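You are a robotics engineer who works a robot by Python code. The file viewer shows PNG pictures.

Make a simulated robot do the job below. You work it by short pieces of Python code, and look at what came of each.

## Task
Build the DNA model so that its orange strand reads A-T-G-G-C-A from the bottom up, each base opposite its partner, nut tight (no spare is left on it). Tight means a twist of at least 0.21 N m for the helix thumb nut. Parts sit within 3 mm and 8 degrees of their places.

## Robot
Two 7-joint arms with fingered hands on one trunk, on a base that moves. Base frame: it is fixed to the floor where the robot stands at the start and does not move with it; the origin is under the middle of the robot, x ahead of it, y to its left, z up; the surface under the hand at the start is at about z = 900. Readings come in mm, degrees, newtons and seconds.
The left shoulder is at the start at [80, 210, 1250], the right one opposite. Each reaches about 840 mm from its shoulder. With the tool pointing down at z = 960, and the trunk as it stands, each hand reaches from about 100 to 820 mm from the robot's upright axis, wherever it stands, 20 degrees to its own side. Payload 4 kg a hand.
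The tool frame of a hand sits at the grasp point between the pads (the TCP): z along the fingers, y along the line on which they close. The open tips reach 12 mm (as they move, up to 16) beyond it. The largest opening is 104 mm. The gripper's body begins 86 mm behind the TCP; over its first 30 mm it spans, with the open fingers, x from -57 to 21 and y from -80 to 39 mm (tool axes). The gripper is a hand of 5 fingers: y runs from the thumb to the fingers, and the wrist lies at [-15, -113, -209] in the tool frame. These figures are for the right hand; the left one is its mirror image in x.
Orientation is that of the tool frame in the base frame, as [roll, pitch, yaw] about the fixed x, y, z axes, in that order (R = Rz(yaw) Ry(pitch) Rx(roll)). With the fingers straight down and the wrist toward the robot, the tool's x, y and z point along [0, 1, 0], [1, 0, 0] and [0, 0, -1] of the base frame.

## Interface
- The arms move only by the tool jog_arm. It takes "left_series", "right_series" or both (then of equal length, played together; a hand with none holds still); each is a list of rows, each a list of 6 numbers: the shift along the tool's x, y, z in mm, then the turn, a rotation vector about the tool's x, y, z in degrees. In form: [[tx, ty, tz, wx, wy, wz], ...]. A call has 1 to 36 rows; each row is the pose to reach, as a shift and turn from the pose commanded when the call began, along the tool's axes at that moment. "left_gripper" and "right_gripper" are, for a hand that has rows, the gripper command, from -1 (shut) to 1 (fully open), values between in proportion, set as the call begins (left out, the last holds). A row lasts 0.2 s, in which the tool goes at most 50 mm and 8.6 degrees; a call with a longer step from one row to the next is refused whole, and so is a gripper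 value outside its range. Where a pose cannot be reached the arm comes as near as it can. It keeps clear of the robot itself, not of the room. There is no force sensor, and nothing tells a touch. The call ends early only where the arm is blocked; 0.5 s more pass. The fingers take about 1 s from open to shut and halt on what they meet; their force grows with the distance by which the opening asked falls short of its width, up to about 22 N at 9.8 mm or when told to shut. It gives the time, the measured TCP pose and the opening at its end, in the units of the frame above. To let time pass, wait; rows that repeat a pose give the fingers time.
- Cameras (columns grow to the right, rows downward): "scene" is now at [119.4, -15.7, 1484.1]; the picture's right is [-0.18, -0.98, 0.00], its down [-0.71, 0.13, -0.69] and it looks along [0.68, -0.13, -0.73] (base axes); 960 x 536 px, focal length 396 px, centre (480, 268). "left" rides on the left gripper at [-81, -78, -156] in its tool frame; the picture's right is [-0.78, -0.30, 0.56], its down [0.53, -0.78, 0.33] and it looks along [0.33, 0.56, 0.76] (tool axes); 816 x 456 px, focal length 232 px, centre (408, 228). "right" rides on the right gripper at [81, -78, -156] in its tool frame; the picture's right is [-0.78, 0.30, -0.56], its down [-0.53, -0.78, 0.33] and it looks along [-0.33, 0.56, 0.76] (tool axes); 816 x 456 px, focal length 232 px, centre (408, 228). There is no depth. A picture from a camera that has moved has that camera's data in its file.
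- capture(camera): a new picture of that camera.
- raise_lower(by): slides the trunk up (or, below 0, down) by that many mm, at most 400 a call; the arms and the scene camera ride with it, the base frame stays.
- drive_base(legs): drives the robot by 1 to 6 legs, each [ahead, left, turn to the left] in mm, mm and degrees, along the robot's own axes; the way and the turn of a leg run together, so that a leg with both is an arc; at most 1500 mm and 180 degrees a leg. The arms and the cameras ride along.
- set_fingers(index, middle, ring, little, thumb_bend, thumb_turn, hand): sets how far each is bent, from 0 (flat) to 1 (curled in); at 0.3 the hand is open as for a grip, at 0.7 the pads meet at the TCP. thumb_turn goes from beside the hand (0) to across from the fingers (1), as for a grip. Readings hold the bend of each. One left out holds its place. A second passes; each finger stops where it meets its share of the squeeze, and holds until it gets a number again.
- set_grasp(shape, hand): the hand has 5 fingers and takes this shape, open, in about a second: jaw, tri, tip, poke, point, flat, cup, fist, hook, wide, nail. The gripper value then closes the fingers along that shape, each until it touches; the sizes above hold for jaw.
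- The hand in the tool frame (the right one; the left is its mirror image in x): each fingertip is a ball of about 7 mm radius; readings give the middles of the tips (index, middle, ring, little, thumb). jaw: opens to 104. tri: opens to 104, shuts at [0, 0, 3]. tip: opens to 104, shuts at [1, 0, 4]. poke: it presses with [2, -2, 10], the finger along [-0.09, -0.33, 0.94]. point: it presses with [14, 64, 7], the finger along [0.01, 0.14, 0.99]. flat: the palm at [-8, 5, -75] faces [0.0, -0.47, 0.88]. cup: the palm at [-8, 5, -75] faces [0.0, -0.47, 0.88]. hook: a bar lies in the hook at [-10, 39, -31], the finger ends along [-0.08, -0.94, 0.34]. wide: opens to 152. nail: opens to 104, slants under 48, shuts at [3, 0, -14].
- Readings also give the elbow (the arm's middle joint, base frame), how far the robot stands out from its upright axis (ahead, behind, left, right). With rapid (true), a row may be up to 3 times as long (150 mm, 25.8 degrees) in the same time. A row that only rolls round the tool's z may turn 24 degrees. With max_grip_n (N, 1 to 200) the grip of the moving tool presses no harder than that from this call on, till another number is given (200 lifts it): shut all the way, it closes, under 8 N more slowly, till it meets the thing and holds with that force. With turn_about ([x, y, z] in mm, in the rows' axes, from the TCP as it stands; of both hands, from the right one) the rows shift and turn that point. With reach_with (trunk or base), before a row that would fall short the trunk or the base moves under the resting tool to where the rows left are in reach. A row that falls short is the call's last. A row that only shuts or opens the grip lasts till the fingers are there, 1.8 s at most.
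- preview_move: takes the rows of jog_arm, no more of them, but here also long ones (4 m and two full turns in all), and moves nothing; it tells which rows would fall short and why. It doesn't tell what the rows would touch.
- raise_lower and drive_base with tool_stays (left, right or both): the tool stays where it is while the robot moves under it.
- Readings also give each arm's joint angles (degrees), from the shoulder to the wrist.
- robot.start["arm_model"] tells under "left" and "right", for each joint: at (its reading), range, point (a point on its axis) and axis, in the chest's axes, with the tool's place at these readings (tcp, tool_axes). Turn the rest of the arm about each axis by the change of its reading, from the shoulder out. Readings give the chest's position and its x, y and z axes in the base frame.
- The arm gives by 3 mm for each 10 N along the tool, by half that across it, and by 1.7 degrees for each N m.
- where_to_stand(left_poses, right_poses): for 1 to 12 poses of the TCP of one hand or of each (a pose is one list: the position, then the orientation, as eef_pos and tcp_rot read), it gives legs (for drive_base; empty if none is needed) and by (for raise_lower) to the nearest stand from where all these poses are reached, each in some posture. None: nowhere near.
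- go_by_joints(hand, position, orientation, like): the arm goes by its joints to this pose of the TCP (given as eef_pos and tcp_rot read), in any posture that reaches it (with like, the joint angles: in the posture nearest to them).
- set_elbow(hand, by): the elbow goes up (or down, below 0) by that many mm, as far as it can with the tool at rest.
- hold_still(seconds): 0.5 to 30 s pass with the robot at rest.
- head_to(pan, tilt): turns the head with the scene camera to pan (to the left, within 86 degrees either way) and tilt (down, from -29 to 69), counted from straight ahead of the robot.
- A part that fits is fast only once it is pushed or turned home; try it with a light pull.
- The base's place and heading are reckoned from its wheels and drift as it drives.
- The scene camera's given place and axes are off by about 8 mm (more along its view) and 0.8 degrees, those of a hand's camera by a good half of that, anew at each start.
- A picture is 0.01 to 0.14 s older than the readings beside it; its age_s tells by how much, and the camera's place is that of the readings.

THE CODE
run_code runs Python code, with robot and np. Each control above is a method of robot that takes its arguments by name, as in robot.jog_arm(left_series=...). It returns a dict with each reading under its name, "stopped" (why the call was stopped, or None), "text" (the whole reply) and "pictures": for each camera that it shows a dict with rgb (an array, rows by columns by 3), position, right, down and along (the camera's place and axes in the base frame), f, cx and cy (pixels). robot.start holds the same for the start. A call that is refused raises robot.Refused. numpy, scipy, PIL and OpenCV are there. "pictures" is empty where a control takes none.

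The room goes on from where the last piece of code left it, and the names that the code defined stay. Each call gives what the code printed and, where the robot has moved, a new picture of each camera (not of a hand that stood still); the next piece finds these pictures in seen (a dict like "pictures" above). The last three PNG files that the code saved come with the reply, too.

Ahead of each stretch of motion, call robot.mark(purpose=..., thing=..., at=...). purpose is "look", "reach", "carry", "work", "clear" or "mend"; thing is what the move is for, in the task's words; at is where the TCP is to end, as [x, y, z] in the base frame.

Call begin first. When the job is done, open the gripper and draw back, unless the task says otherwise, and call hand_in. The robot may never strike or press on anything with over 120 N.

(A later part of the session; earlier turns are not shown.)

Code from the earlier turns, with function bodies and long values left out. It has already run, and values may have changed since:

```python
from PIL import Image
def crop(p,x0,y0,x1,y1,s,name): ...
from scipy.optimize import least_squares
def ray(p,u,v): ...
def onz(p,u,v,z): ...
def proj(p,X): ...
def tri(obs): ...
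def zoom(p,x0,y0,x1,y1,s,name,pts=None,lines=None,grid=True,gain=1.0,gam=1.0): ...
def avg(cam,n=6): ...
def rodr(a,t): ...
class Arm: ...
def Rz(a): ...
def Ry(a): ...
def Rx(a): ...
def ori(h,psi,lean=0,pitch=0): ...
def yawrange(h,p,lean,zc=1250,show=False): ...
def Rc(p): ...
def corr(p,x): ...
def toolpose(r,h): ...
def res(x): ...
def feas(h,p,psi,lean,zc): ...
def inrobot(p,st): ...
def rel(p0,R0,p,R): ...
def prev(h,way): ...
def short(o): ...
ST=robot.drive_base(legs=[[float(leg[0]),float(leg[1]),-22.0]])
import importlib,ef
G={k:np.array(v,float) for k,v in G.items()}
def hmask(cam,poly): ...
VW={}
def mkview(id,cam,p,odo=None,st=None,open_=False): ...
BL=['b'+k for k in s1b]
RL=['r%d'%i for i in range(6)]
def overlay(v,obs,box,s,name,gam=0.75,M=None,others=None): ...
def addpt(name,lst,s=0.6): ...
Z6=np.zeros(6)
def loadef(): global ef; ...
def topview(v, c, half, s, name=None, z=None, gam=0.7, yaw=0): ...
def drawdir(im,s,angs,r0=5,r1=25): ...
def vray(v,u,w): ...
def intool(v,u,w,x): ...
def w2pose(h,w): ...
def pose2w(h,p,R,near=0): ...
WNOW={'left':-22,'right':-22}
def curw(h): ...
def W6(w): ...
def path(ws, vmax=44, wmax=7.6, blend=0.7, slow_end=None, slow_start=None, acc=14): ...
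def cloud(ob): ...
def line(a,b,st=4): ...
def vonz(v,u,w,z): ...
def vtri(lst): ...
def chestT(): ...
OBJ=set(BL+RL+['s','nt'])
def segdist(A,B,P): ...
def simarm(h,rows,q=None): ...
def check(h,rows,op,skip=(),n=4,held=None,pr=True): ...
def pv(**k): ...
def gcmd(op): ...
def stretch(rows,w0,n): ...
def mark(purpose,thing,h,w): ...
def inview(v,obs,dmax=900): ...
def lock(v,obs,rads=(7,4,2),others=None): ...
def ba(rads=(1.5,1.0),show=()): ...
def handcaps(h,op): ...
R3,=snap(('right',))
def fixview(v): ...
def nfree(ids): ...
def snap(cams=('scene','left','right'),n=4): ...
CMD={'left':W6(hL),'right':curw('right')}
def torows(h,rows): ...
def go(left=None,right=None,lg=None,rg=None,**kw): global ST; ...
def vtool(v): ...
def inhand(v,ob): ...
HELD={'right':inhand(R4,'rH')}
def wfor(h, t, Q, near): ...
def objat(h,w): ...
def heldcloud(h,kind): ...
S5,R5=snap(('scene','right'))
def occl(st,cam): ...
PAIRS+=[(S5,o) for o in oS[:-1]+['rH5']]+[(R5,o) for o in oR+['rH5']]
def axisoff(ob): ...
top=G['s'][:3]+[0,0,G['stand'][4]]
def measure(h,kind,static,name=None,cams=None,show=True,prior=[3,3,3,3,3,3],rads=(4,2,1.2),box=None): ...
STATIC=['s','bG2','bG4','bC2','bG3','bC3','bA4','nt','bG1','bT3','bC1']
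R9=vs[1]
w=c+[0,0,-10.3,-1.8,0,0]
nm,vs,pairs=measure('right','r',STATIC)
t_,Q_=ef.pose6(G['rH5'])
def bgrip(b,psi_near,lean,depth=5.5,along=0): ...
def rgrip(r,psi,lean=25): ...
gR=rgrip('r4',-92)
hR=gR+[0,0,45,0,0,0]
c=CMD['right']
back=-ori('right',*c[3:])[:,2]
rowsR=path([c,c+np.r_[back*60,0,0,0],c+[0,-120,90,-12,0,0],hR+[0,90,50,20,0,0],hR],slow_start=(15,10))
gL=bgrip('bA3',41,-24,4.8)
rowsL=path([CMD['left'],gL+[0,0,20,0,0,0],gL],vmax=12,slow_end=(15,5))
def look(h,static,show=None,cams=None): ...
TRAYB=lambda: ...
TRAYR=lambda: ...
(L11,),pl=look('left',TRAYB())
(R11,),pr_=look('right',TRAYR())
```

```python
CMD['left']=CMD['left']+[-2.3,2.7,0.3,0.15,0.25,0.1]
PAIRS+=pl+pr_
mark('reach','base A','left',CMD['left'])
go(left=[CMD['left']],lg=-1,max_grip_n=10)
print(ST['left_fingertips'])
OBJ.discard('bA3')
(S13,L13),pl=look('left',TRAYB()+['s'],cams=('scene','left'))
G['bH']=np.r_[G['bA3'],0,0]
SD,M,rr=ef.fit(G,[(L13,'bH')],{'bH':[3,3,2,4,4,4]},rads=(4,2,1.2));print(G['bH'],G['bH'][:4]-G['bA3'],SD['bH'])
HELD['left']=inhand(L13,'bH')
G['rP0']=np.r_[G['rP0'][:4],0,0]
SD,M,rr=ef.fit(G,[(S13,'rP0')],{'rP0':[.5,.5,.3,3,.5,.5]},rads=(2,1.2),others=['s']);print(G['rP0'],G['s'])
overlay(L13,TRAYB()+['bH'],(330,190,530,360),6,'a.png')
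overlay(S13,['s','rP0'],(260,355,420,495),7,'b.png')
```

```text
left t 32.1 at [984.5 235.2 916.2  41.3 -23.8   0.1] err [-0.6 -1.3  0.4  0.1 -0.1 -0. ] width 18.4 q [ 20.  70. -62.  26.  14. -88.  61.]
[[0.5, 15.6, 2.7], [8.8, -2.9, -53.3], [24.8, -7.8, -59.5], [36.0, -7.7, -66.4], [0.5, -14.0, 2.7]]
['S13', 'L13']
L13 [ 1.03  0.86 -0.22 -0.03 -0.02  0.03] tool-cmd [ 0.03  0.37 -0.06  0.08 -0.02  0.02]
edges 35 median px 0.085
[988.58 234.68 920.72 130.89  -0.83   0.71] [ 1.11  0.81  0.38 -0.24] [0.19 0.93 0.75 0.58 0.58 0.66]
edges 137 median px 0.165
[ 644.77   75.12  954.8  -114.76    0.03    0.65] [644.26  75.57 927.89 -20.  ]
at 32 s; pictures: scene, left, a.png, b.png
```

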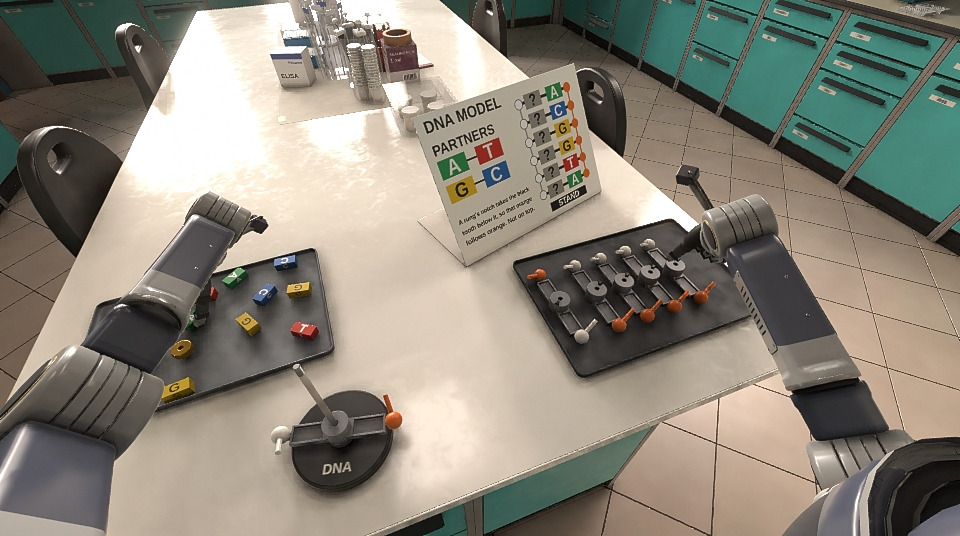

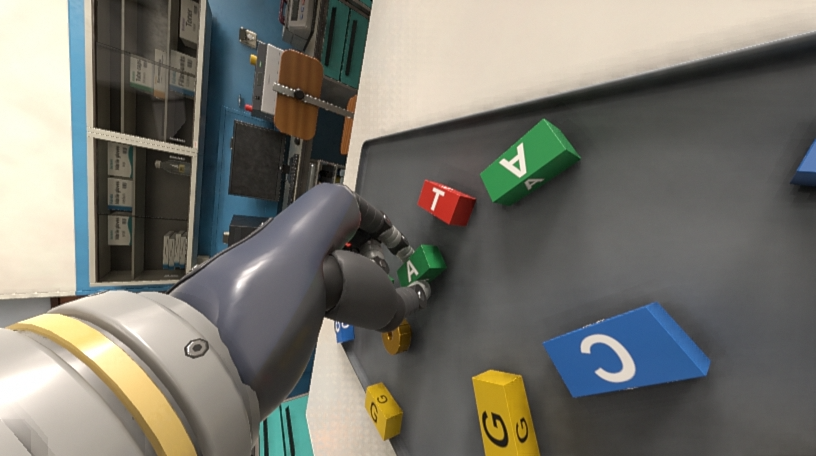

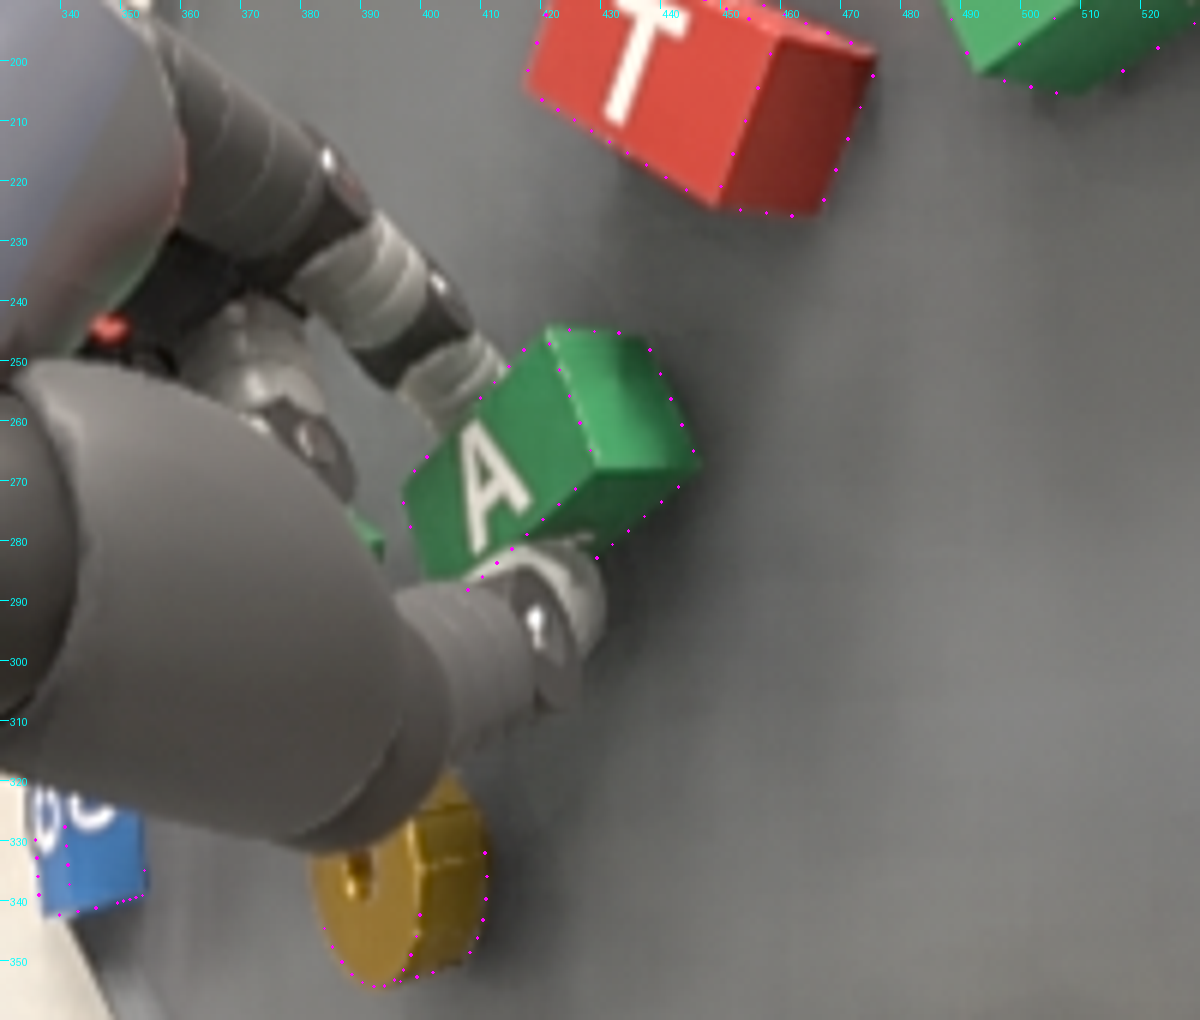

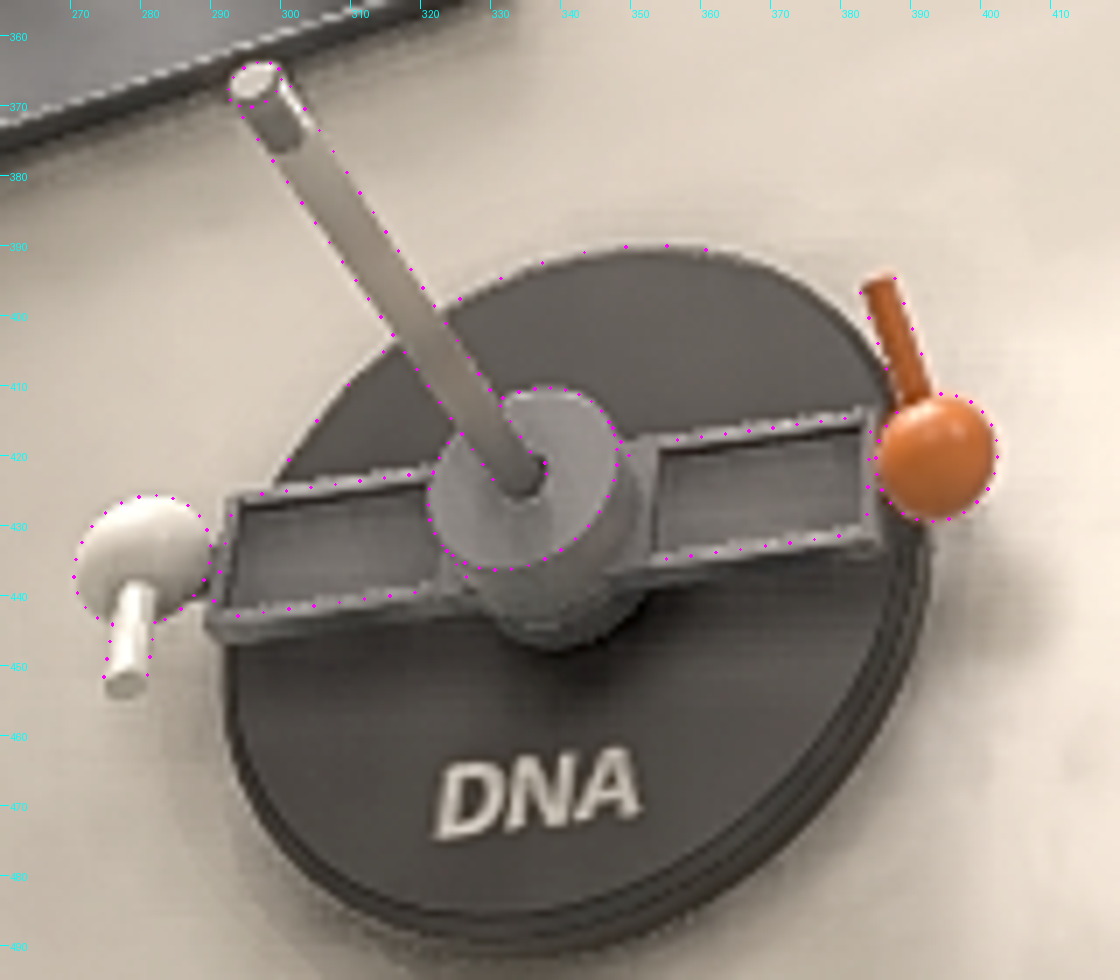

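```python
def pocket(r,side):
    t,Q=ef.pose6(G[r]);s=1 if side=='o' else -1
    return t+Q@[s*41,0,-22+16],Q
def wpocket(r,side,psi,up=0,out=0):
    t,Q=pocket(r,side);s=1 if side=='o' else -1
    t=t+Q@[s*out,0,up];c=[wfor('left',t,Q@Rz(a),psi) for a in(0,180)]
    return min(c,key=lambda w:abs(w[3]-psi))
G['rP0'][4:]=0;G['rP0'][:2]=(G['rP0'][:2]+G['s'][:2])/2
c=CMD['left'].copy();wP=wpocket('rP0','o',-25,up=4+8);print(wP)
hc=heldcloud('left','b')
for name,mid in{'over':[[800,120,1100,10,-24,0],[650,20,1150,-20,-24,0],wP+[-6,-14,90,0,0,0]],
 'behind':[[860,90,1030,15,-24,0],[720,-25,1050,-15,-24,0],wP+[0,-25,60,0,0,0]],
 'behind2':[[850,70,1000,15,-24,0],[720,-30,1020,-15,-24,0],wP+[5,-25,45,0,0,0]]}.items():
    rows=path([c,c+[-5,0,55,0,0,0]]+mid+[wP],slow_start=(10,10),slow_end=(20,10));print(name);check('left',rows,18,held=hc,n=5);pv(left=rows)
check('left',[wpocket('rP0','o',-25)],18);check('left',[wpocket('rP0','o',-25)],30)
```

```text
[628.1   42.1  955.86 -24.3  -23.93  -0.96]
over
left 20 rows; near: [('held-rP0', (3.5, '', 19)), ('s', (8.5, 'lit', 19)), ('table', (11.6, 'itip', 0)), ('rP0', (12.0, 'idx', 19)), ('held-s', (16.7, '', 19))] ; ik err 0.1 0.0 q [  14.   91. -116.  123.   47. -102.  104.]
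preview: ok
behind
left 18 rows; near: [('held-rP0', (3.5, '', 17)), ('s', (8.5, 'lit', 17)), ('table', (11.6, 'itip', 0)), ('rP0', (12.0, 'idx', 17)), ('held-s', (16.7, '', 17))] ; ik err 0.1 0.0 q [  18.   80. -110.  123.   38. -110.   95.]
preview: ok
behind2
left 18 rows; near: [('held-rP0', (3.5, '', 17)), ('s', (8.5, 'lit', 17)), ('table', (11.4, 'itip', 0)), ('rP0', (12.0, 'idx', 17)), ('held-s', (16.7, '', 17))] ; ik err 0.1 0.0 q [  19.   77. -108.  123.   36. -111.   93.]
preview: ok
left 1 rows; near: [('rP0', (1.7, 'itip', 0)), ('s', (8.5, 'lit', 0)), ('table', (32.5, 'itip', 0)), ('trayL', (140.3, 'idx', 0))] ; ik err 0.0 0.0 q [  21.   70. -108.  122.   28. -113.   88.]
left 1 rows; near: [('rP0', (5.6, 'itip', 0)), ('s', (8.5, 'lit', 0)), ('table', (32.4, 'ttip', 0)), ('trayL', (136.7, 'idx', 0))] ; ik err 0.0 0.0 q [  21.   70. -108.  122.   28. -113.   88.]
at 32 s; pictures: scene
```

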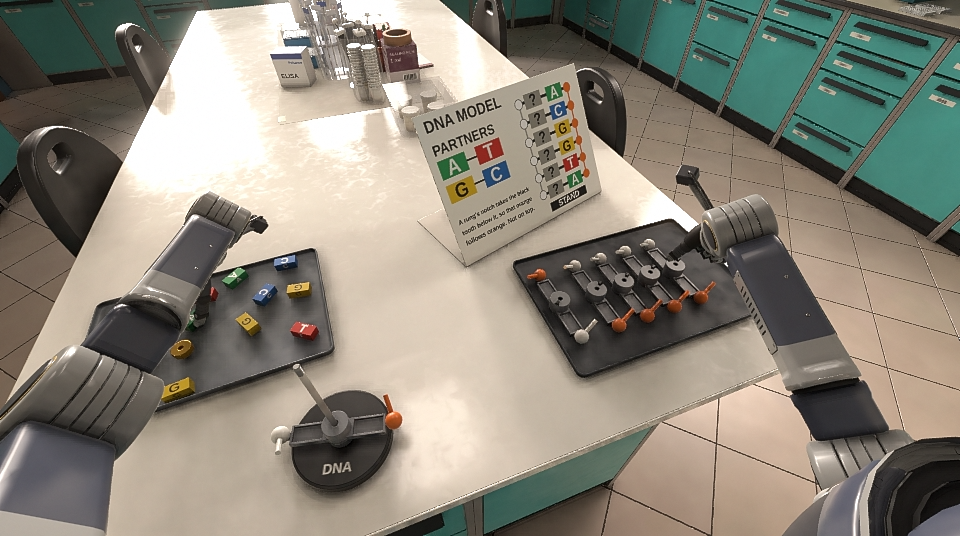

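```python
def armclear(h,rows):
    sim=simarm(h,rows);P=line(G['s'][:3],top,5);out=[]
    for w,s in zip(rows,sim):
        p,R=w2pose(h,W6(w));A0,B0_,r0,nm=handcaps(h,20);A=np.vstack([A0@R.T+p,s[3]]);B=np.vstack([B0_@R.T+p,s[4]]);D=segdist(A,B,P).min(1)-np.r_[r0,58]-4
        out.append(f"{D[:-1].min():.0f}/{D[-1]:.0f}")
    print('hand/forearm to rod:',' '.join(out),'| elbow',sim[len(sim)//2][3].round(),sim[-1][3].round())
for name,mid in{'over':[[800,120,1100,10,-24,0],[650,20,1150,-20,-24,0],wP+[-6,-14,90,0,0,0]],
 'behind':[[860,90,1030,15,-24,0],[720,-25,1050,-15,-24,0],wP+[0,-25,60,0,0,0]],
 'mid':[[840,100,1060,12,-24,0],[700,-10,1085,-18,-24,0],wP+[-2,-18,60,0,0,0]]}.items():
    rows=path([c,c+[-5,0,55,0,0,0]]+mid+[wP],slow_start=(10,10),slow_end=(20,10));print(name);armclear('left',rows)
```

```text
over
hand/forearm to rod: 256/111 255/116 249/125 224/128 193/119 166/117 142/125 122/127 109/134 77/145 48/158 38/174 37/176 39/152 22/122 17/94 13/76 11/67 9/61 8/56 | elbow [ 685.  299. 1324.] [ 699.  215. 1261.]
behind
hand/forearm to rod: 256/111 255/116 248/123 222/119 191/104 164/85 140/72 116/73 97/67 87/65 86/66 74/68 52/69 30/63 20/53 15/48 11/44 8/42 | elbow [ 697.  253. 1207.] [ 697.  239. 1205.]
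mid
hand/forearm to rod: 256/111 255/116 250/123 227/124 197/113 170/98 146/100 123/99 104/98 92/98 76/101 63/104 54/98 36/84 23/68 16/56 13/50 10/46 8/43 | elbow [ 698.  282. 1242.] [ 698.  236. 1212.]
at 32 s; pictures: none, as the robot has not moved
```

```python
mark('carry','base A','left',wP)
go(left=rows)
STATIC=['s','rP0']+[o for o in TRAYB()]
def measureb(r,side,**k):
    st_=['s']+[o for o in OBJ if o.startswith('rP') or o.startswith('bP')]+[o for o in OBJ if o in RL or o in BL]
    nm,vs,pairs=measure('left','b',st_,prior=[1.5,1.5,1.5,3,3,3],box=(80,65),**k)
    t,Q=pocket(r,side);s=1 if side=='o' else -1;tb,Qb=ef.pose6(G[nm]);d=Q.T@(tb+Qb@[0,0,-16]+[0,0,16]-t)*[s,s,1]
    print('bottom off pocket (out, ccw, up)',d,'yaw',(G[nm][3]-G[r][3]+90)%180-90,'tilt',Q.T@[G[nm][4],G[nm][5],0]*s)
    return nm,vs,pairs
nm,vs,pairs=measureb('rP0','o')
```

```text
left t 36.3 at [625.6  39.8 956.3 -24.6 -24.2  -0.7] err [-2.5 -2.4  0.5 -0.3 -0.3  0.2] width 18.5 q [  11.   95. -118.  123.   51.  -99.  107.]
['S14', 'L14']
edges 973 median px 0.107
bH14 [626.17  35.75 961.45  63.4    2.12   1.49] sd [0.71 0.46 0.69 0.86 0.75 0.82] 
 slip in hand [-0.41  1.1   0.18] [1.39 1.13 2.19] 
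 n [array([-0.32,  0.27,  0.33, -0.01,  0.01,  0.02]), array([ 0.06,  0.86,  0.81,  0.01, -0.13, -0.08])] 
 tool-cmd [-2.02 -1.62  0.98 -0.43 -0.12  0.1 ]
bottom off pocket (out, ccw, up) [ 2.27 -0.7  12.66] yaw -1.839260917155741 tilt [-2.24  1.3   0.  ]
at 36 s; pictures: scene, left, a.png, b.png
```

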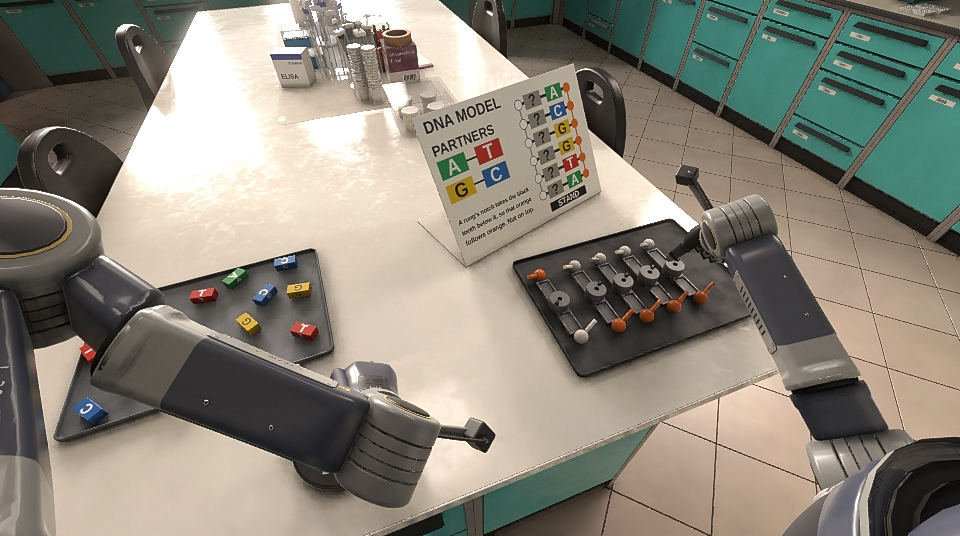

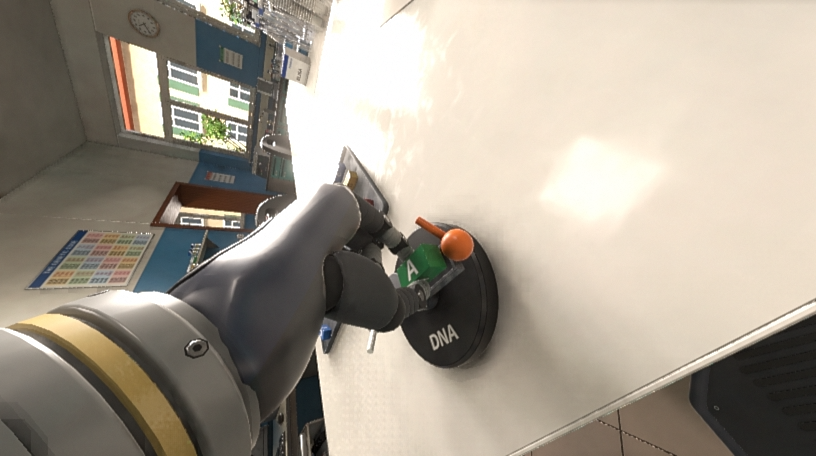

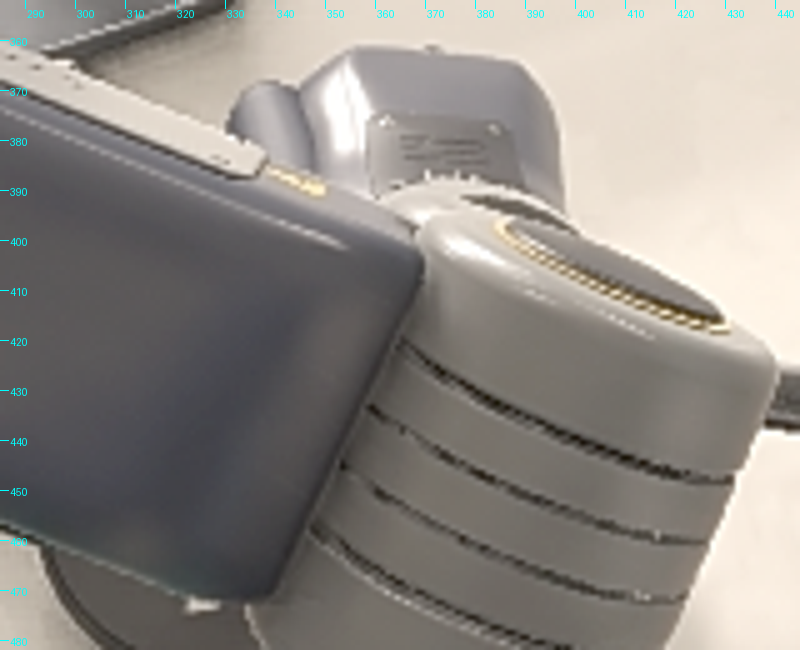

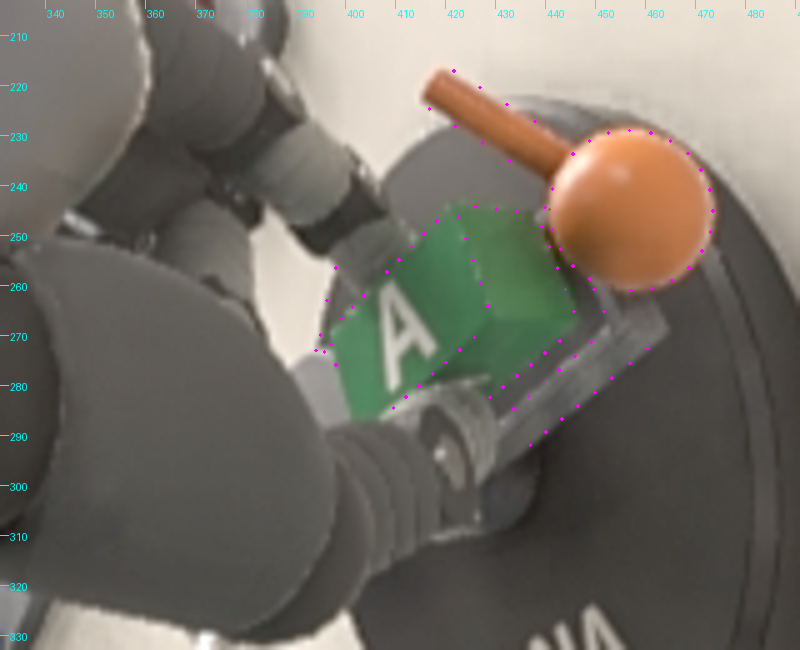

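```python
ERR={'left':np.zeros(6),'right':np.zeros(6)}
def wblock(r,side,out=0,ccw=0,up=0,pitch=0,roll=0,err=None):
    # block's bottom middle relative to the pocket floor's middle; pitch>0: outer end down; roll>0: ccw side down
    t,Q=ef.pose6(G[r]);Q=Q@Rz(0 if side=='o' else 180);b=t+Q@[41+out,ccw,-22+up];Qb=Q@Ry(pitch)@Rx(-roll);tt=b+Qb@[0,0,16]
    ps=CMD['left'][3];w=min([wfor('left',tt,Qb@Rz(a),ps) for a in(0,180)],key=lambda w:abs(w[3]-ps))
    return w-(ERR['left'] if err is None else err)
def toolerr(v):return pose2w(v['cam'],*vtool(v),WNOW[v['cam']])-CMD[v['cam']]
ERR['left']=toolerr(vs[1])*0.75
w=wblock('rP0','o',-1.3,0,7.6,5);print(w-CMD['left'])
c=CMD['left'].copy();go(left=[c+(w-c)*t for t in(.45,.85,1)])
nm,vs,pairs=measureb('rP0','o',cams=('left',))
```

```text
[ 0.77  2.06 -4.66  1.5  -3.73 -2.37]
left t 37.3 at [627.8  43.8 952.  -23.1 -27.7  -2.8] err [-1.1 -0.4  0.8 -0.3 -0.1  0.5] width 18.5 q [   7.   93. -120.  121.   50. -104.  110.]
['L15']
edges 189 median px 0.221
bH15 [625.78  37.81 956.52  67.97   4.72  -0.14] sd [0.89 0.63 0.71 0.76 0.62 0.87] 
 slip in hand [-1.15 -1.2  -1.68] [ 2.65 -0.32 -1.84] 
 n [array([-0.56,  0.27, -0.73, -0.11, -0.21, -0.09])] 
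 tool-cmd [-1.19 -0.27  0.01 -0.35  0.    0.22]
bottom off pocket (out, ccw, up) [-0.28 -1.81  7.77] yaw 2.73273515277441 tilt [-1.85  4.34  0.  ]
at 37 s; pictures: scene, left, a.png
```

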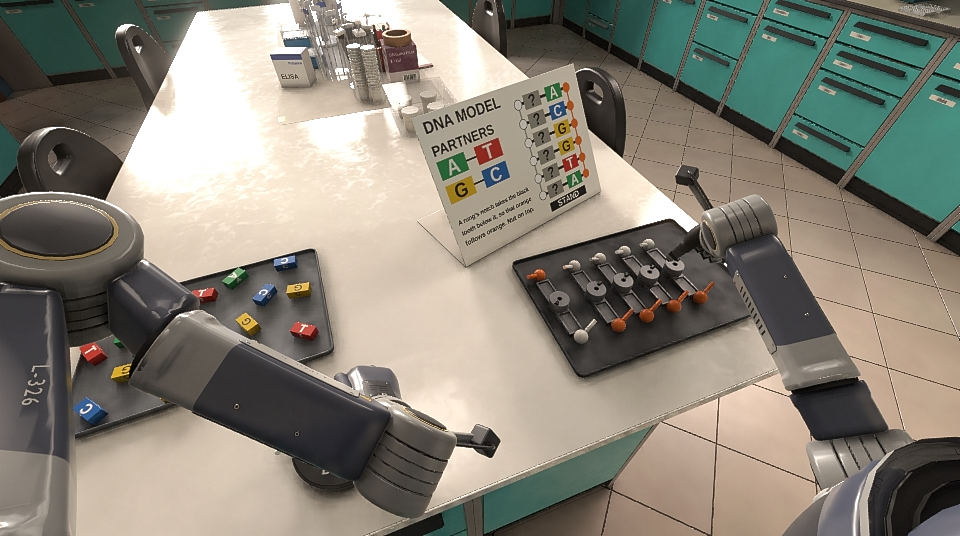

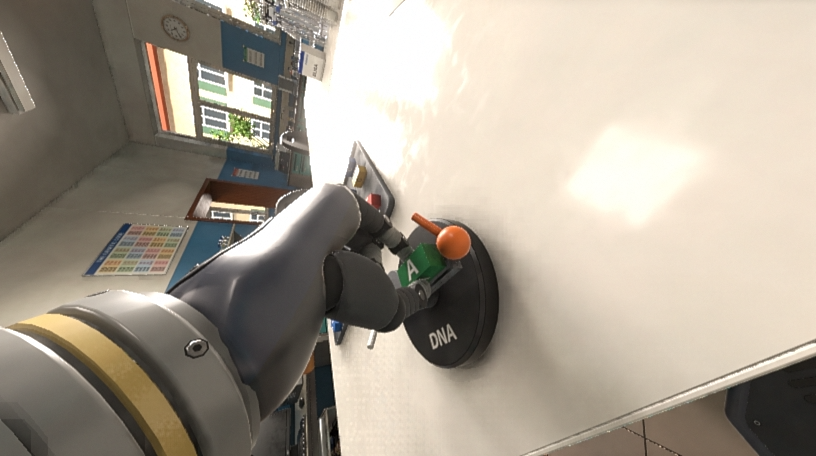

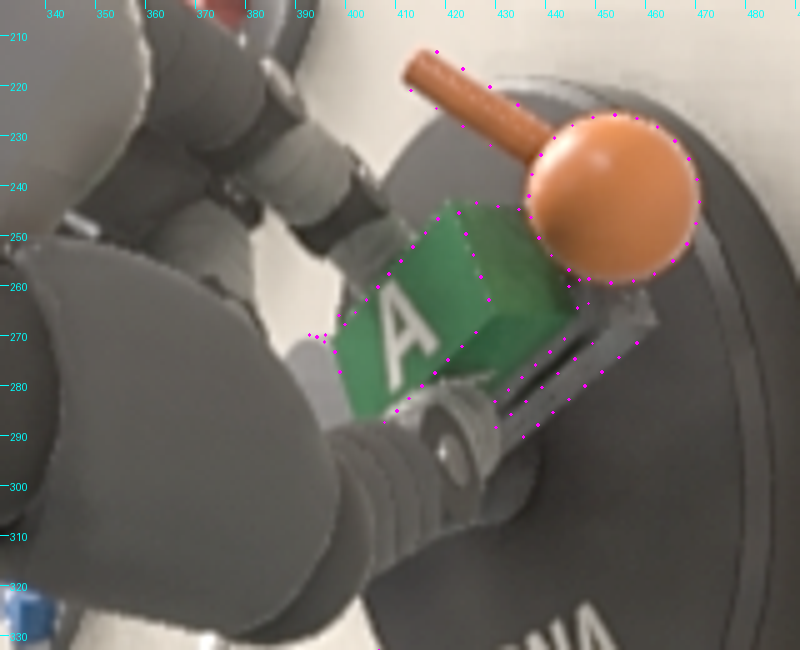

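```python
def multi(vl,box,s,name,gam=0.6,obs=None):
    ims=[]
    for i,v in enumerate(vl):
        if obs:overlay(v,obs[i],box,s,'t.png',gam=gam,others=obs[i])
        else:zoom(v,*box,s,'t.png',gam=gam)
        ims.append(np.array(Image.open('t.png')))
    import os;os.remove('t.png')
    Image.fromarray(np.hstack(ims)).save(name)
multi([L13,VW['L14'],VW['L15']],(390,236,456,296),8,'a.png')
```

```text
at 37 s; pictures: a.png
```

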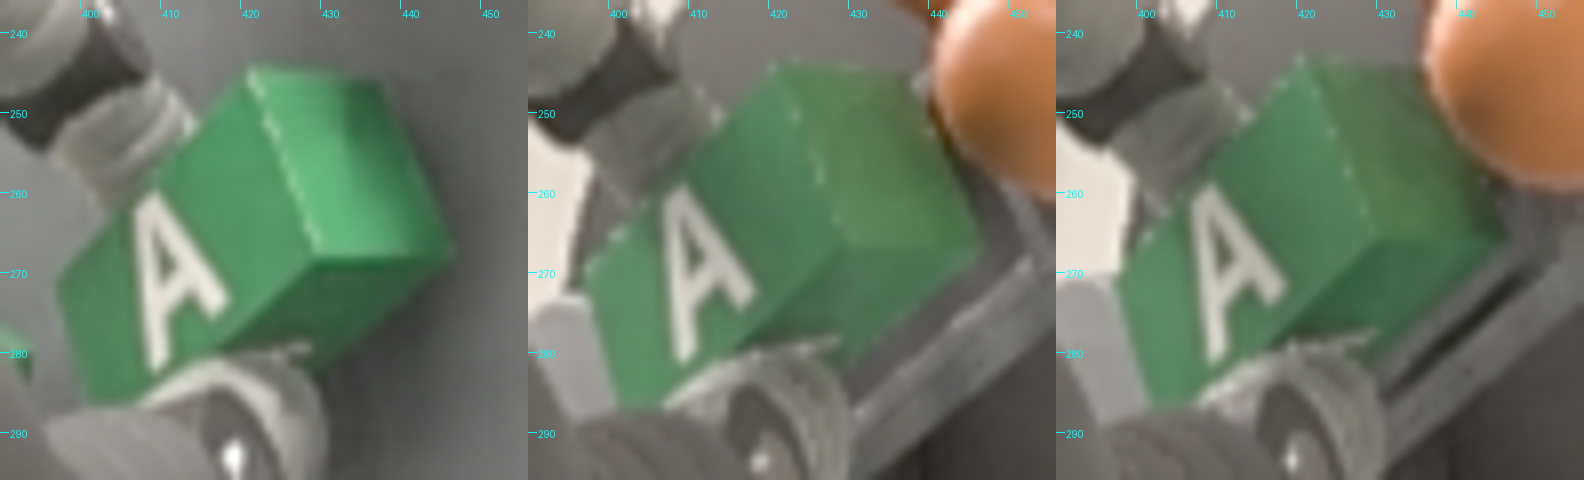

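```python
from scipy.ndimage import map_coordinates,gaussian_filter
def gray(v):
    if 'g' not in v:
        g=v['img'].astype(float).mean(2);v['g']=gaussian_filter(g,.5)-gaussian_filter(g,3)
    return v['g']
def track(vA,ob,vB):
    # shift (px), turn and scale of the block's letter between two hand views
    t,Q=ef.pose6(G[ob]);X,Y=np.meshgrid(np.linspace(-9,9,31),np.linspace(-8.3,8.3,29));P=np.c_[X.ravel(),Y.ravel(),0*X.ravel()]@Q.T+t
    cp=ef.campose(vA,G);ok=np.ones(len(P),bool)
    for pr in vA['occ']:ok&=~ef.hidden(cp[0],P,pr,0)
    U=ef.pj(vA,cp,P[ok]);c=U.mean(0);S=lambda v,U:map_coordinates(gray(v),[U[:,1]-.5,U[:,0]-.5],order=3,prefilter=False)
    nz=lambda a:(a-a.mean())/a.std();a=nz(S(vA,U))
    best=max(((nz(S(vB,U+[i,j]))@a,i,j) for i in range(-6,7) for j in range(-6,7)))
    f=lambda x:np.r_[nz(S(vB,c+(U-c)@np.array([[1+x[3],x[2]],[-x[2],1+x[3]]])+x[:2]))-a,x[3]*30]
    s=least_squares(f,[best[1],best[2],0,0],diff_step=None,x_scale=[1,1,.05,.05],loss='soft_l1')
    return s.x,1-np.mean(s.fun[:-1]**2)/2,P[ok].mean(0)
def heldtrack(vA,ob,vB):
    x,q,Pm=track(vA,ob,vB);p,R=vtool(vA);cp=ef.campose(vA,G);u0=ef.pj(vA,cp,Pm)
    J=np.array([ef.pj(vA,cp,Pm+R[:,k]*.1)-u0 for k in range(3)]).T/.1
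    W=np.diag([.3,1,.7])**2;d=W@J.T@np.linalg.solve(J@W@J.T,x[:2])
    print('letter shift px',x[:2],'turn',round(np.degrees(x[2]),2),'scale',round(x[3],3),'match',round(q,3),'-> tool',d)
    o,Q=inhand(vA,ob);return o+d,Q
G['bH13']=np.r_[G['bA3'],0,0]
SD,M,rr=ef.fit(G,[(L13,'bH13')],{'bH13':([2,2,.3,2,.7,.7],np.r_[G['bA3']+[0,0,.2,0],0,0])},rads=(3,1.5,1.2));print(G['bH13'],G['bH13'][:4]-G['bA3'],SD['bH13'])
def report(nm,r,side):
    t,Q=pocket(r,side);s=1 if side=='o' else -1;tb,Qb=ef.pose6(G[nm]);d=Q.T@(tb+Qb@[0,0,-16]+[0,0,16]-t)*[s,s,1]
    tl=Q.T@[G[nm][4],G[nm][5],0]*s
    print(nm,'bottom off pocket (out, ccw, up)',d,'yaw',round((G[nm][3]-G[r][3]+90)%180-90,2),'roll,pitch',round(-tl[0],2),round(tl[1],2));return d
for i in('L14','L15'):
    v=VW[i];HELD['left']=heldtrack(L13,'bH13',v);G['bH']=objat('left',pose2w('left',*vtool(v),WNOW['left']))
    for k in range(2):
        ef.fit(G,[(v,'rP0'),(v,'s')],nfree([i]),rads=(1.5,1.2),others=['s','rP0','bH'],verbose=False)
        G['bH']=objat('left',pose2w('left',*vtool(v),WNOW['left']))
    print(G['n_'+i]);report('bH','rP0','o');G['bH'+i]=G['bH'].copy()
multi([VW['L14'],VW['L15']],(385,205,485,305),7,'a.png',obs=[['bHL14','rP0','s'],['bHL15','rP0','s']])
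```

```text
edges 35 median px 0.073
[988.53 234.85 920.56 130.98  -0.41   0.2 ] [ 1.06  0.98  0.21 -0.15] [0.12 0.36 0.28 0.52 0.39 0.47]
letter shift px [-0.02 -0.9 ] turn 0.13 scale 0.002 match 0.983 -> tool [-0.14  0.77  0.21]
[ 0.19  0.93  0.69  0.06 -0.01  0.  ]
bH bottom off pocket (out, ccw, up) [ 2.08 -0.1  12.45] yaw -0.26 roll,pitch -0.43 0.09
letter shift px [ 0.2  -1.16] turn -1.09 scale 0.007 match 0.986 -> tool [-0.26  1.    0.48]
[-0.28  0.41 -0.94 -0.01  0.01 -0.02]
bH bottom off pocket (out, ccw, up) [-2.65  0.79  6.3 ] yaw 1.42 roll,pitch -2.46 3.79
at 37 s; pictures: a.png
```

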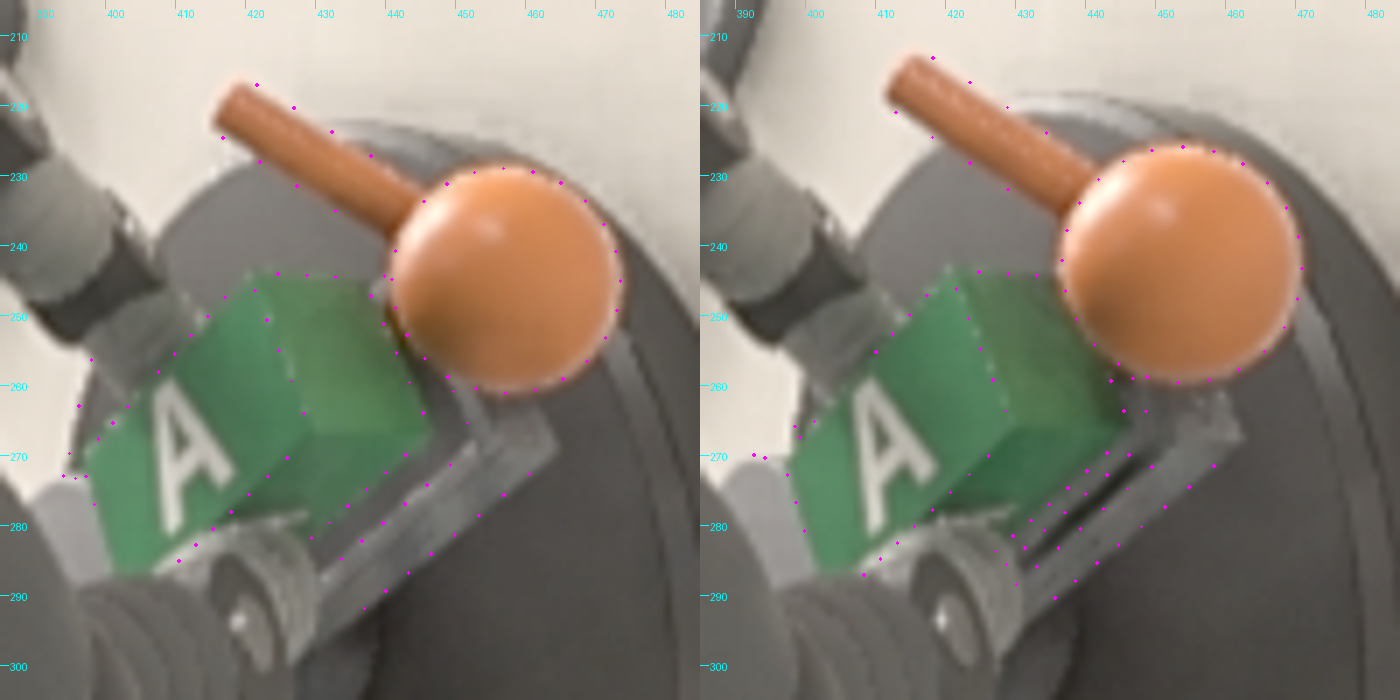

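```python
ERR['left']=toolerr(VW['L15']);print(ERR['left'])
def insert_rows(r,side):
    return [wblock(r,side,*a) for a in[(-1.3,0,6.6,5),(-1.3,0,5.2,5),(-1.2,0,3.8,5),(0.6,0,3.0,4.5),(0.6,0,1.4,2),(0.3,0,-0.6,0)]]
rows=insert_rows('rP0','o');print(np.array(rows)-CMD['left'])
go(left=rows)
def seeb(vA,ob,r,side,show=True):
    v,=snap(('left',));st_=['s']+[o for o in OBJ if o.startswith('rP')];oth=st_+[o for o in OBJ if o.startswith('bP')]+['bH']
    HELD['left']=heldtrack(vA,ob,v)
    for rad in(3,1.5,1.2):
        G['bH']=objat('left',pose2w('left',*vtool(v),WNOW['left']))
        ef.fit(G,[(v,o) for o in st_],nfree([v['id']]),rads=(rad,),others=oth,verbose=False)
    G['bH']=objat('left',pose2w('left',*vtool(v),WNOW['left']))
    ERR['left']=toolerr(v);print('n',G['n_'+v['id']],'tool-cmd',ERR['left']);report('bH',r,side)
    if show:
        u=ef.pj(v,ef.campose(v,G),G['bH'][:3]);multi([v,v],(u[0]-40,u[1]-55,u[0]+65,u[1]+45),7,'a.png',obs=[[],oth])
    return v
v=seeb(L13,'bH13','rP0','o')
```

```text
[-0.92 -0.13 -0.2  -0.27 -0.    0.45]
[[-0.82 -1.34  0.47 -1.34 -1.29  2.54]
 [-0.82 -1.34 -0.93 -1.34 -1.29  2.54]
 [-0.86 -1.43 -2.33 -1.34 -1.29  2.54]
 [-1.57 -2.97 -3.15 -1.34 -0.79  2.55]
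 [-1.35 -2.49 -4.89 -1.33  1.71  2.56]
 [-1.06 -1.84 -7.02 -1.32  3.71  2.58]]
left t 38.8 at [627.1  41.9 945.7 -24.5 -24.1  -0.5] err [-0.7 -0.5  1.5 -0.4 -0.1  0.3] width 18.5 q [  11.   93. -120.  122.   49.  -98.  108.]
['L16']
letter shift px [-0.31 -0.73] turn 0.03 scale 0.001 match 0.981 -> tool [-0.01  0.62 -0.11]
n [ 0.07  0.47 -1.03 -0.12 -0.01  0.09] tool-cmd [-0.23  0.2   0.45 -0.22 -0.13  0.1 ]
bH bottom off pocket (out, ccw, up) [-0.29  0.17  0.69] yaw 0.06 roll,pitch -0.35 0.13
at 39 s; pictures: scene, left, a.png
```

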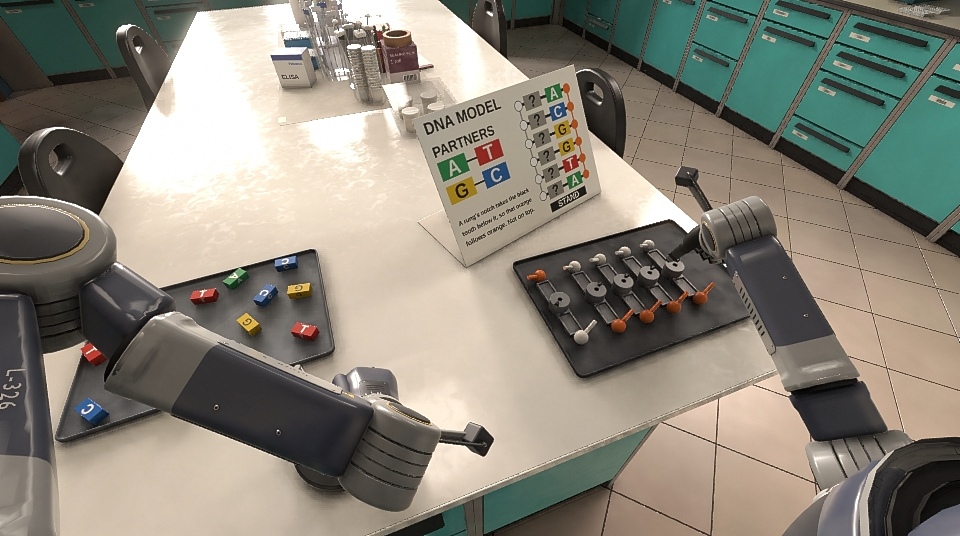

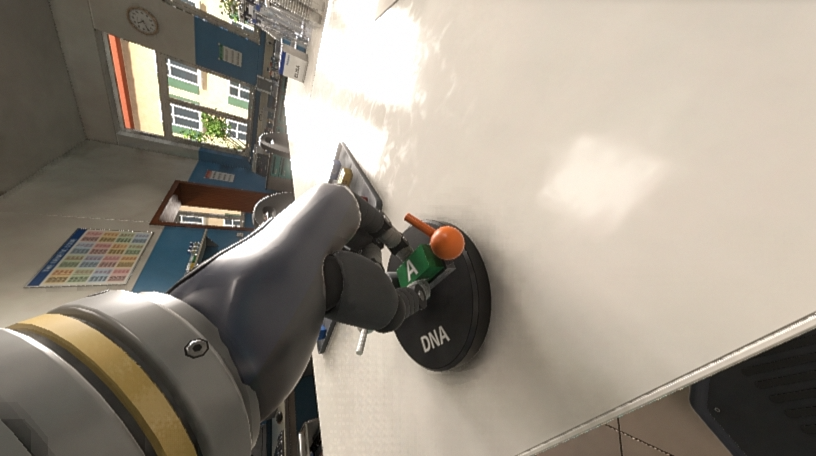

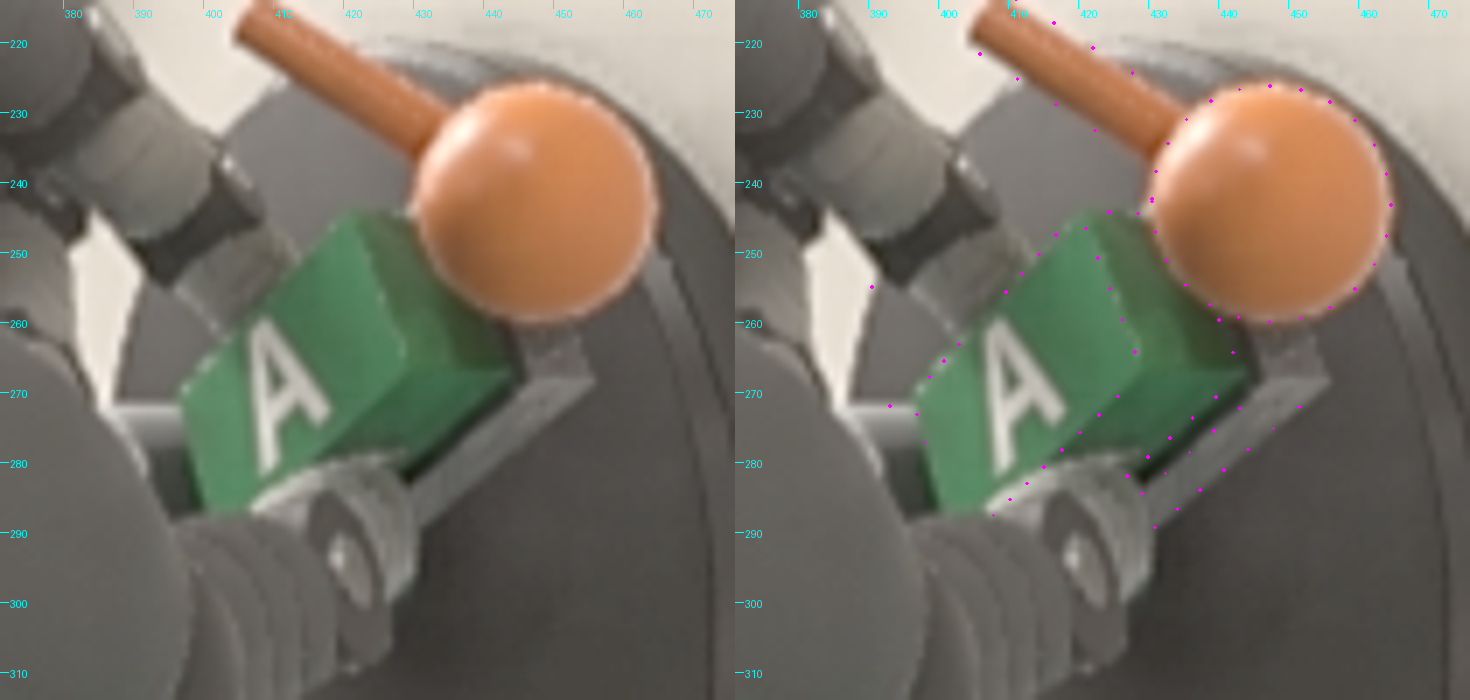

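```python
def placed(name,r,side):
    t,Q=pocket(r,side);G[name]=np.r_[t,G[r][3]];OBJ.add(name)
placed('bP0o','rP0','o')
mark('clear','base A','left',CMD['left'])
go(left=[CMD['left']+[0,0,0.3,0,0,0]],lg=gcmd(32))
c=CMD['left'].copy();back=np.r_[-ori('left',*c[3:])[:,2],0,0,0]
gL=bgrip('bT3',-45,20,4.8);hL=gL+[0,0,14,0,0,0]
ws=[c,c+back*30+[0,0,25,0,0,0],[700,-15,1060,-28,-15,0],[815,55,1010,-42,12,0],gL+[0,0,45,0,0,0],hL]
rows=path(ws,slow_start=(10,9),slow_end=(15,9));check('left',rows,32);armclear('left',rows);check('left',[gL],32);pv(left=rows)
HELD['left']=(lambda p,R,t,Q:(R.T@(t-p),R.T@Q))(*w2pose('left',gL),*ef.pose6(G['bT3']))
w=wblock('rP0','w',err=0);print(w);check('left',[w],20);check('left',[w],32)
```

```text
left t 40.3 at [628.   40.7 944.  -24.5 -24.1  -0.4] err [ 0.2 -1.7 -0.5 -0.3 -0.1  0.4] width 33.6 q [  11.   93. -120.  122.   49.  -98.  108.]
left 14 rows; near: [('bP0o', (5.7, 'itip', 0)), ('bT3', (8.4, 'ttip', 13)), ('rP0', (9.4, 'idx', 0)), ('s', (9.9, 'lit', 0))] ; ik err 0.1 0.0 q [ 56.  75. -96.  72. 106. -46. -15.]
hand/forearm to rod: 10/60 12/69 18/85 31/102 52/111 51/101 46/86 64/90 68/117 88/154 105/176 110/180 109/179 108/178 | elbow [ 643.  411. 1291.] [ 628.  418. 1175.]
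left 1 rows; near: [('table', (4.0, 'ttip', 0)), ('bT3', (5.6, 'ttip', 0)), ('trayL', (14.2, 'idx', 0)), ('bG4', (34.0, 'lit', 0))] ; ik err 0.0 0.0 q [  39.  101. -146.   70.   17.   28.  114.]
preview: ok
[661.69 112.58 944.   -24.76  20.     0.  ]
left 1 rows; near: [('rP0', (2.1, 'ttip', 0)), ('s', (22.2, 'ttip', 0)), ('table', (32.5, 'ttip', 0)), ('bP0o', (54.8, 'itip', 0))] ; ik err 0.0 0.0 q [  73.  101. -131.  128.   15.  -24.  108.]
left 1 rows; near: [('rP0', (5.6, 'thumb', 0)), ('s', (22.2, 'ttip', 0)), ('table', (32.5, 'ttip', 0)), ('bP0o', (55.8, 'itip', 0))] ; ik err 0.0 0.0 q [  73.  101. -131.  128.   15.  -24.  108.]
at 40 s; pictures: scene, left
```

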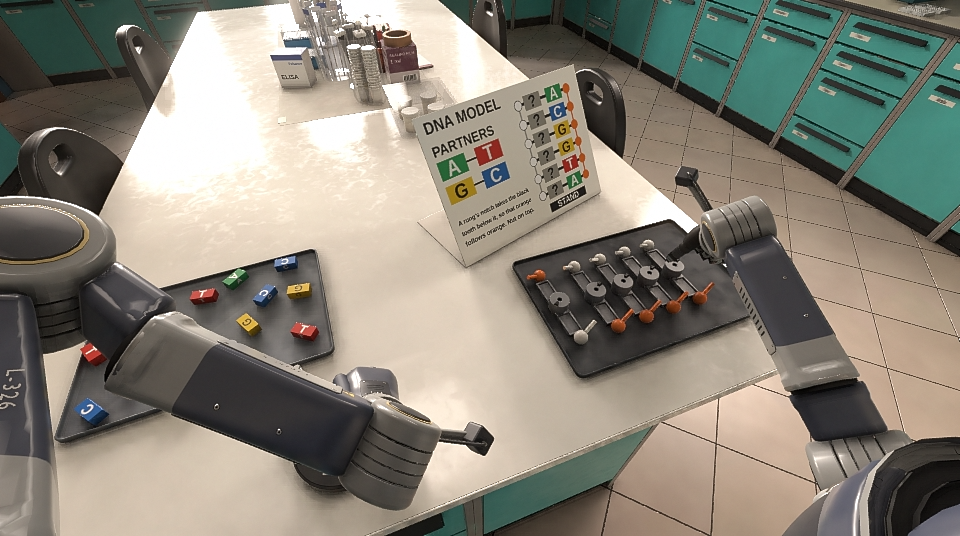

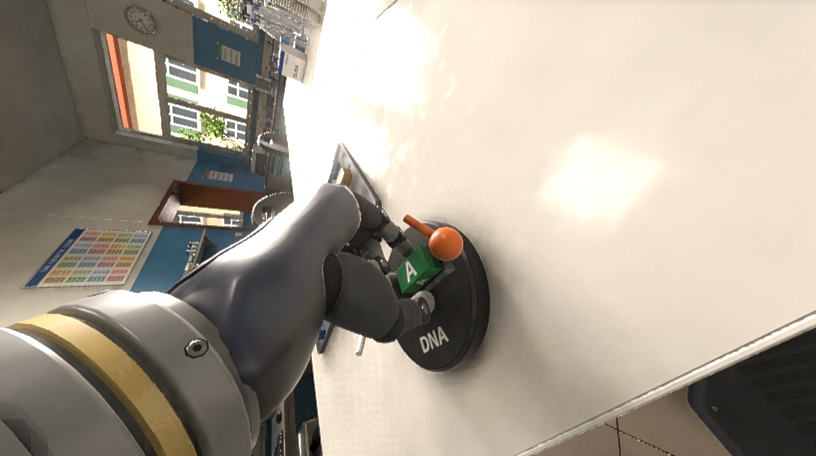

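```python
CMD['left']=CMD['left']+np.r_[ERR['left'][:3]*0,-0.2,-0.1,0.15]
c=CMD['left'].copy()
gL=bgrip('bT3',-45,10,4.8)
ws=[c,c+back*30+[0,0,25,0,0,0],[700,-15,1060,-28,-15,0],[815,55,1010,-42,5,0],gL+[0,0,40,0,0,0],gL]
rows=path(ws,slow_start=(10,9),slow_end=(15,7));check('left',rows,32);armclear('left',rows)
if pv(left=rows):
    mark('reach','base T','left',gL);go(left=rows)
    (S17,L17),pl=look('left',TRAYB()+['s','rP0'],cams=('scene','left'))
    G['bX']=np.r_[G['bP0o'],0,0];ef.fit(G,[(S17,'bX')],{'bX':[1,1,2,3,1,1]},rads=(2,1.2),others=['s','rP0']);report('bX','rP0','o')
    overlay(S17,['s','rP0','bX'],(260,355,420,495),7,'b.png')
    overlay(L17,TRAYB(),(330,190,530,360),6,'a.png')
```

```text
left 14 rows; near: [('table', (4.1, 'itip', 13)), ('bT3', (5.6, 'ttip', 13)), ('bP0o', (5.7, 'itip', 0)), ('rP0', (9.3, 'idx', 0))] ; ik err 0.1 0.0 q [  55.   79. -103.   78.   94.  -38.   -4.]
hand/forearm to rod: 10/60 13/69 18/86 31/103 52/110 48/97 49/82 59/94 62/123 75/144 80/150 80/149 80/148 80/147 | elbow [ 641.  414. 1289.] [ 635.  417. 1198.]
preview: ok
left t 43.8 at [856.   72.2 916.6 -47.1   9.9   0.2] err [-0.5 -0.6  1.1  0.  -0.1  0.2] width 33.7 q [  56.   77. -101.   79.   90.  -40.   -2.]
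['S17', 'L17']
L17 [-0.28  1.85  0.03 -0.07 -0.04  0.04] tool-cmd [-1.49  1.18  1.51  0.22 -0.08  0.08]
edges 29 median px 0.069
bX bottom off pocket (out, ccw, up) [ 0.28  0.24 -0.03] yaw -0.05 roll,pitch -0.17 -0.05
at 44 s; pictures: scene, left, b.png, a.png
```

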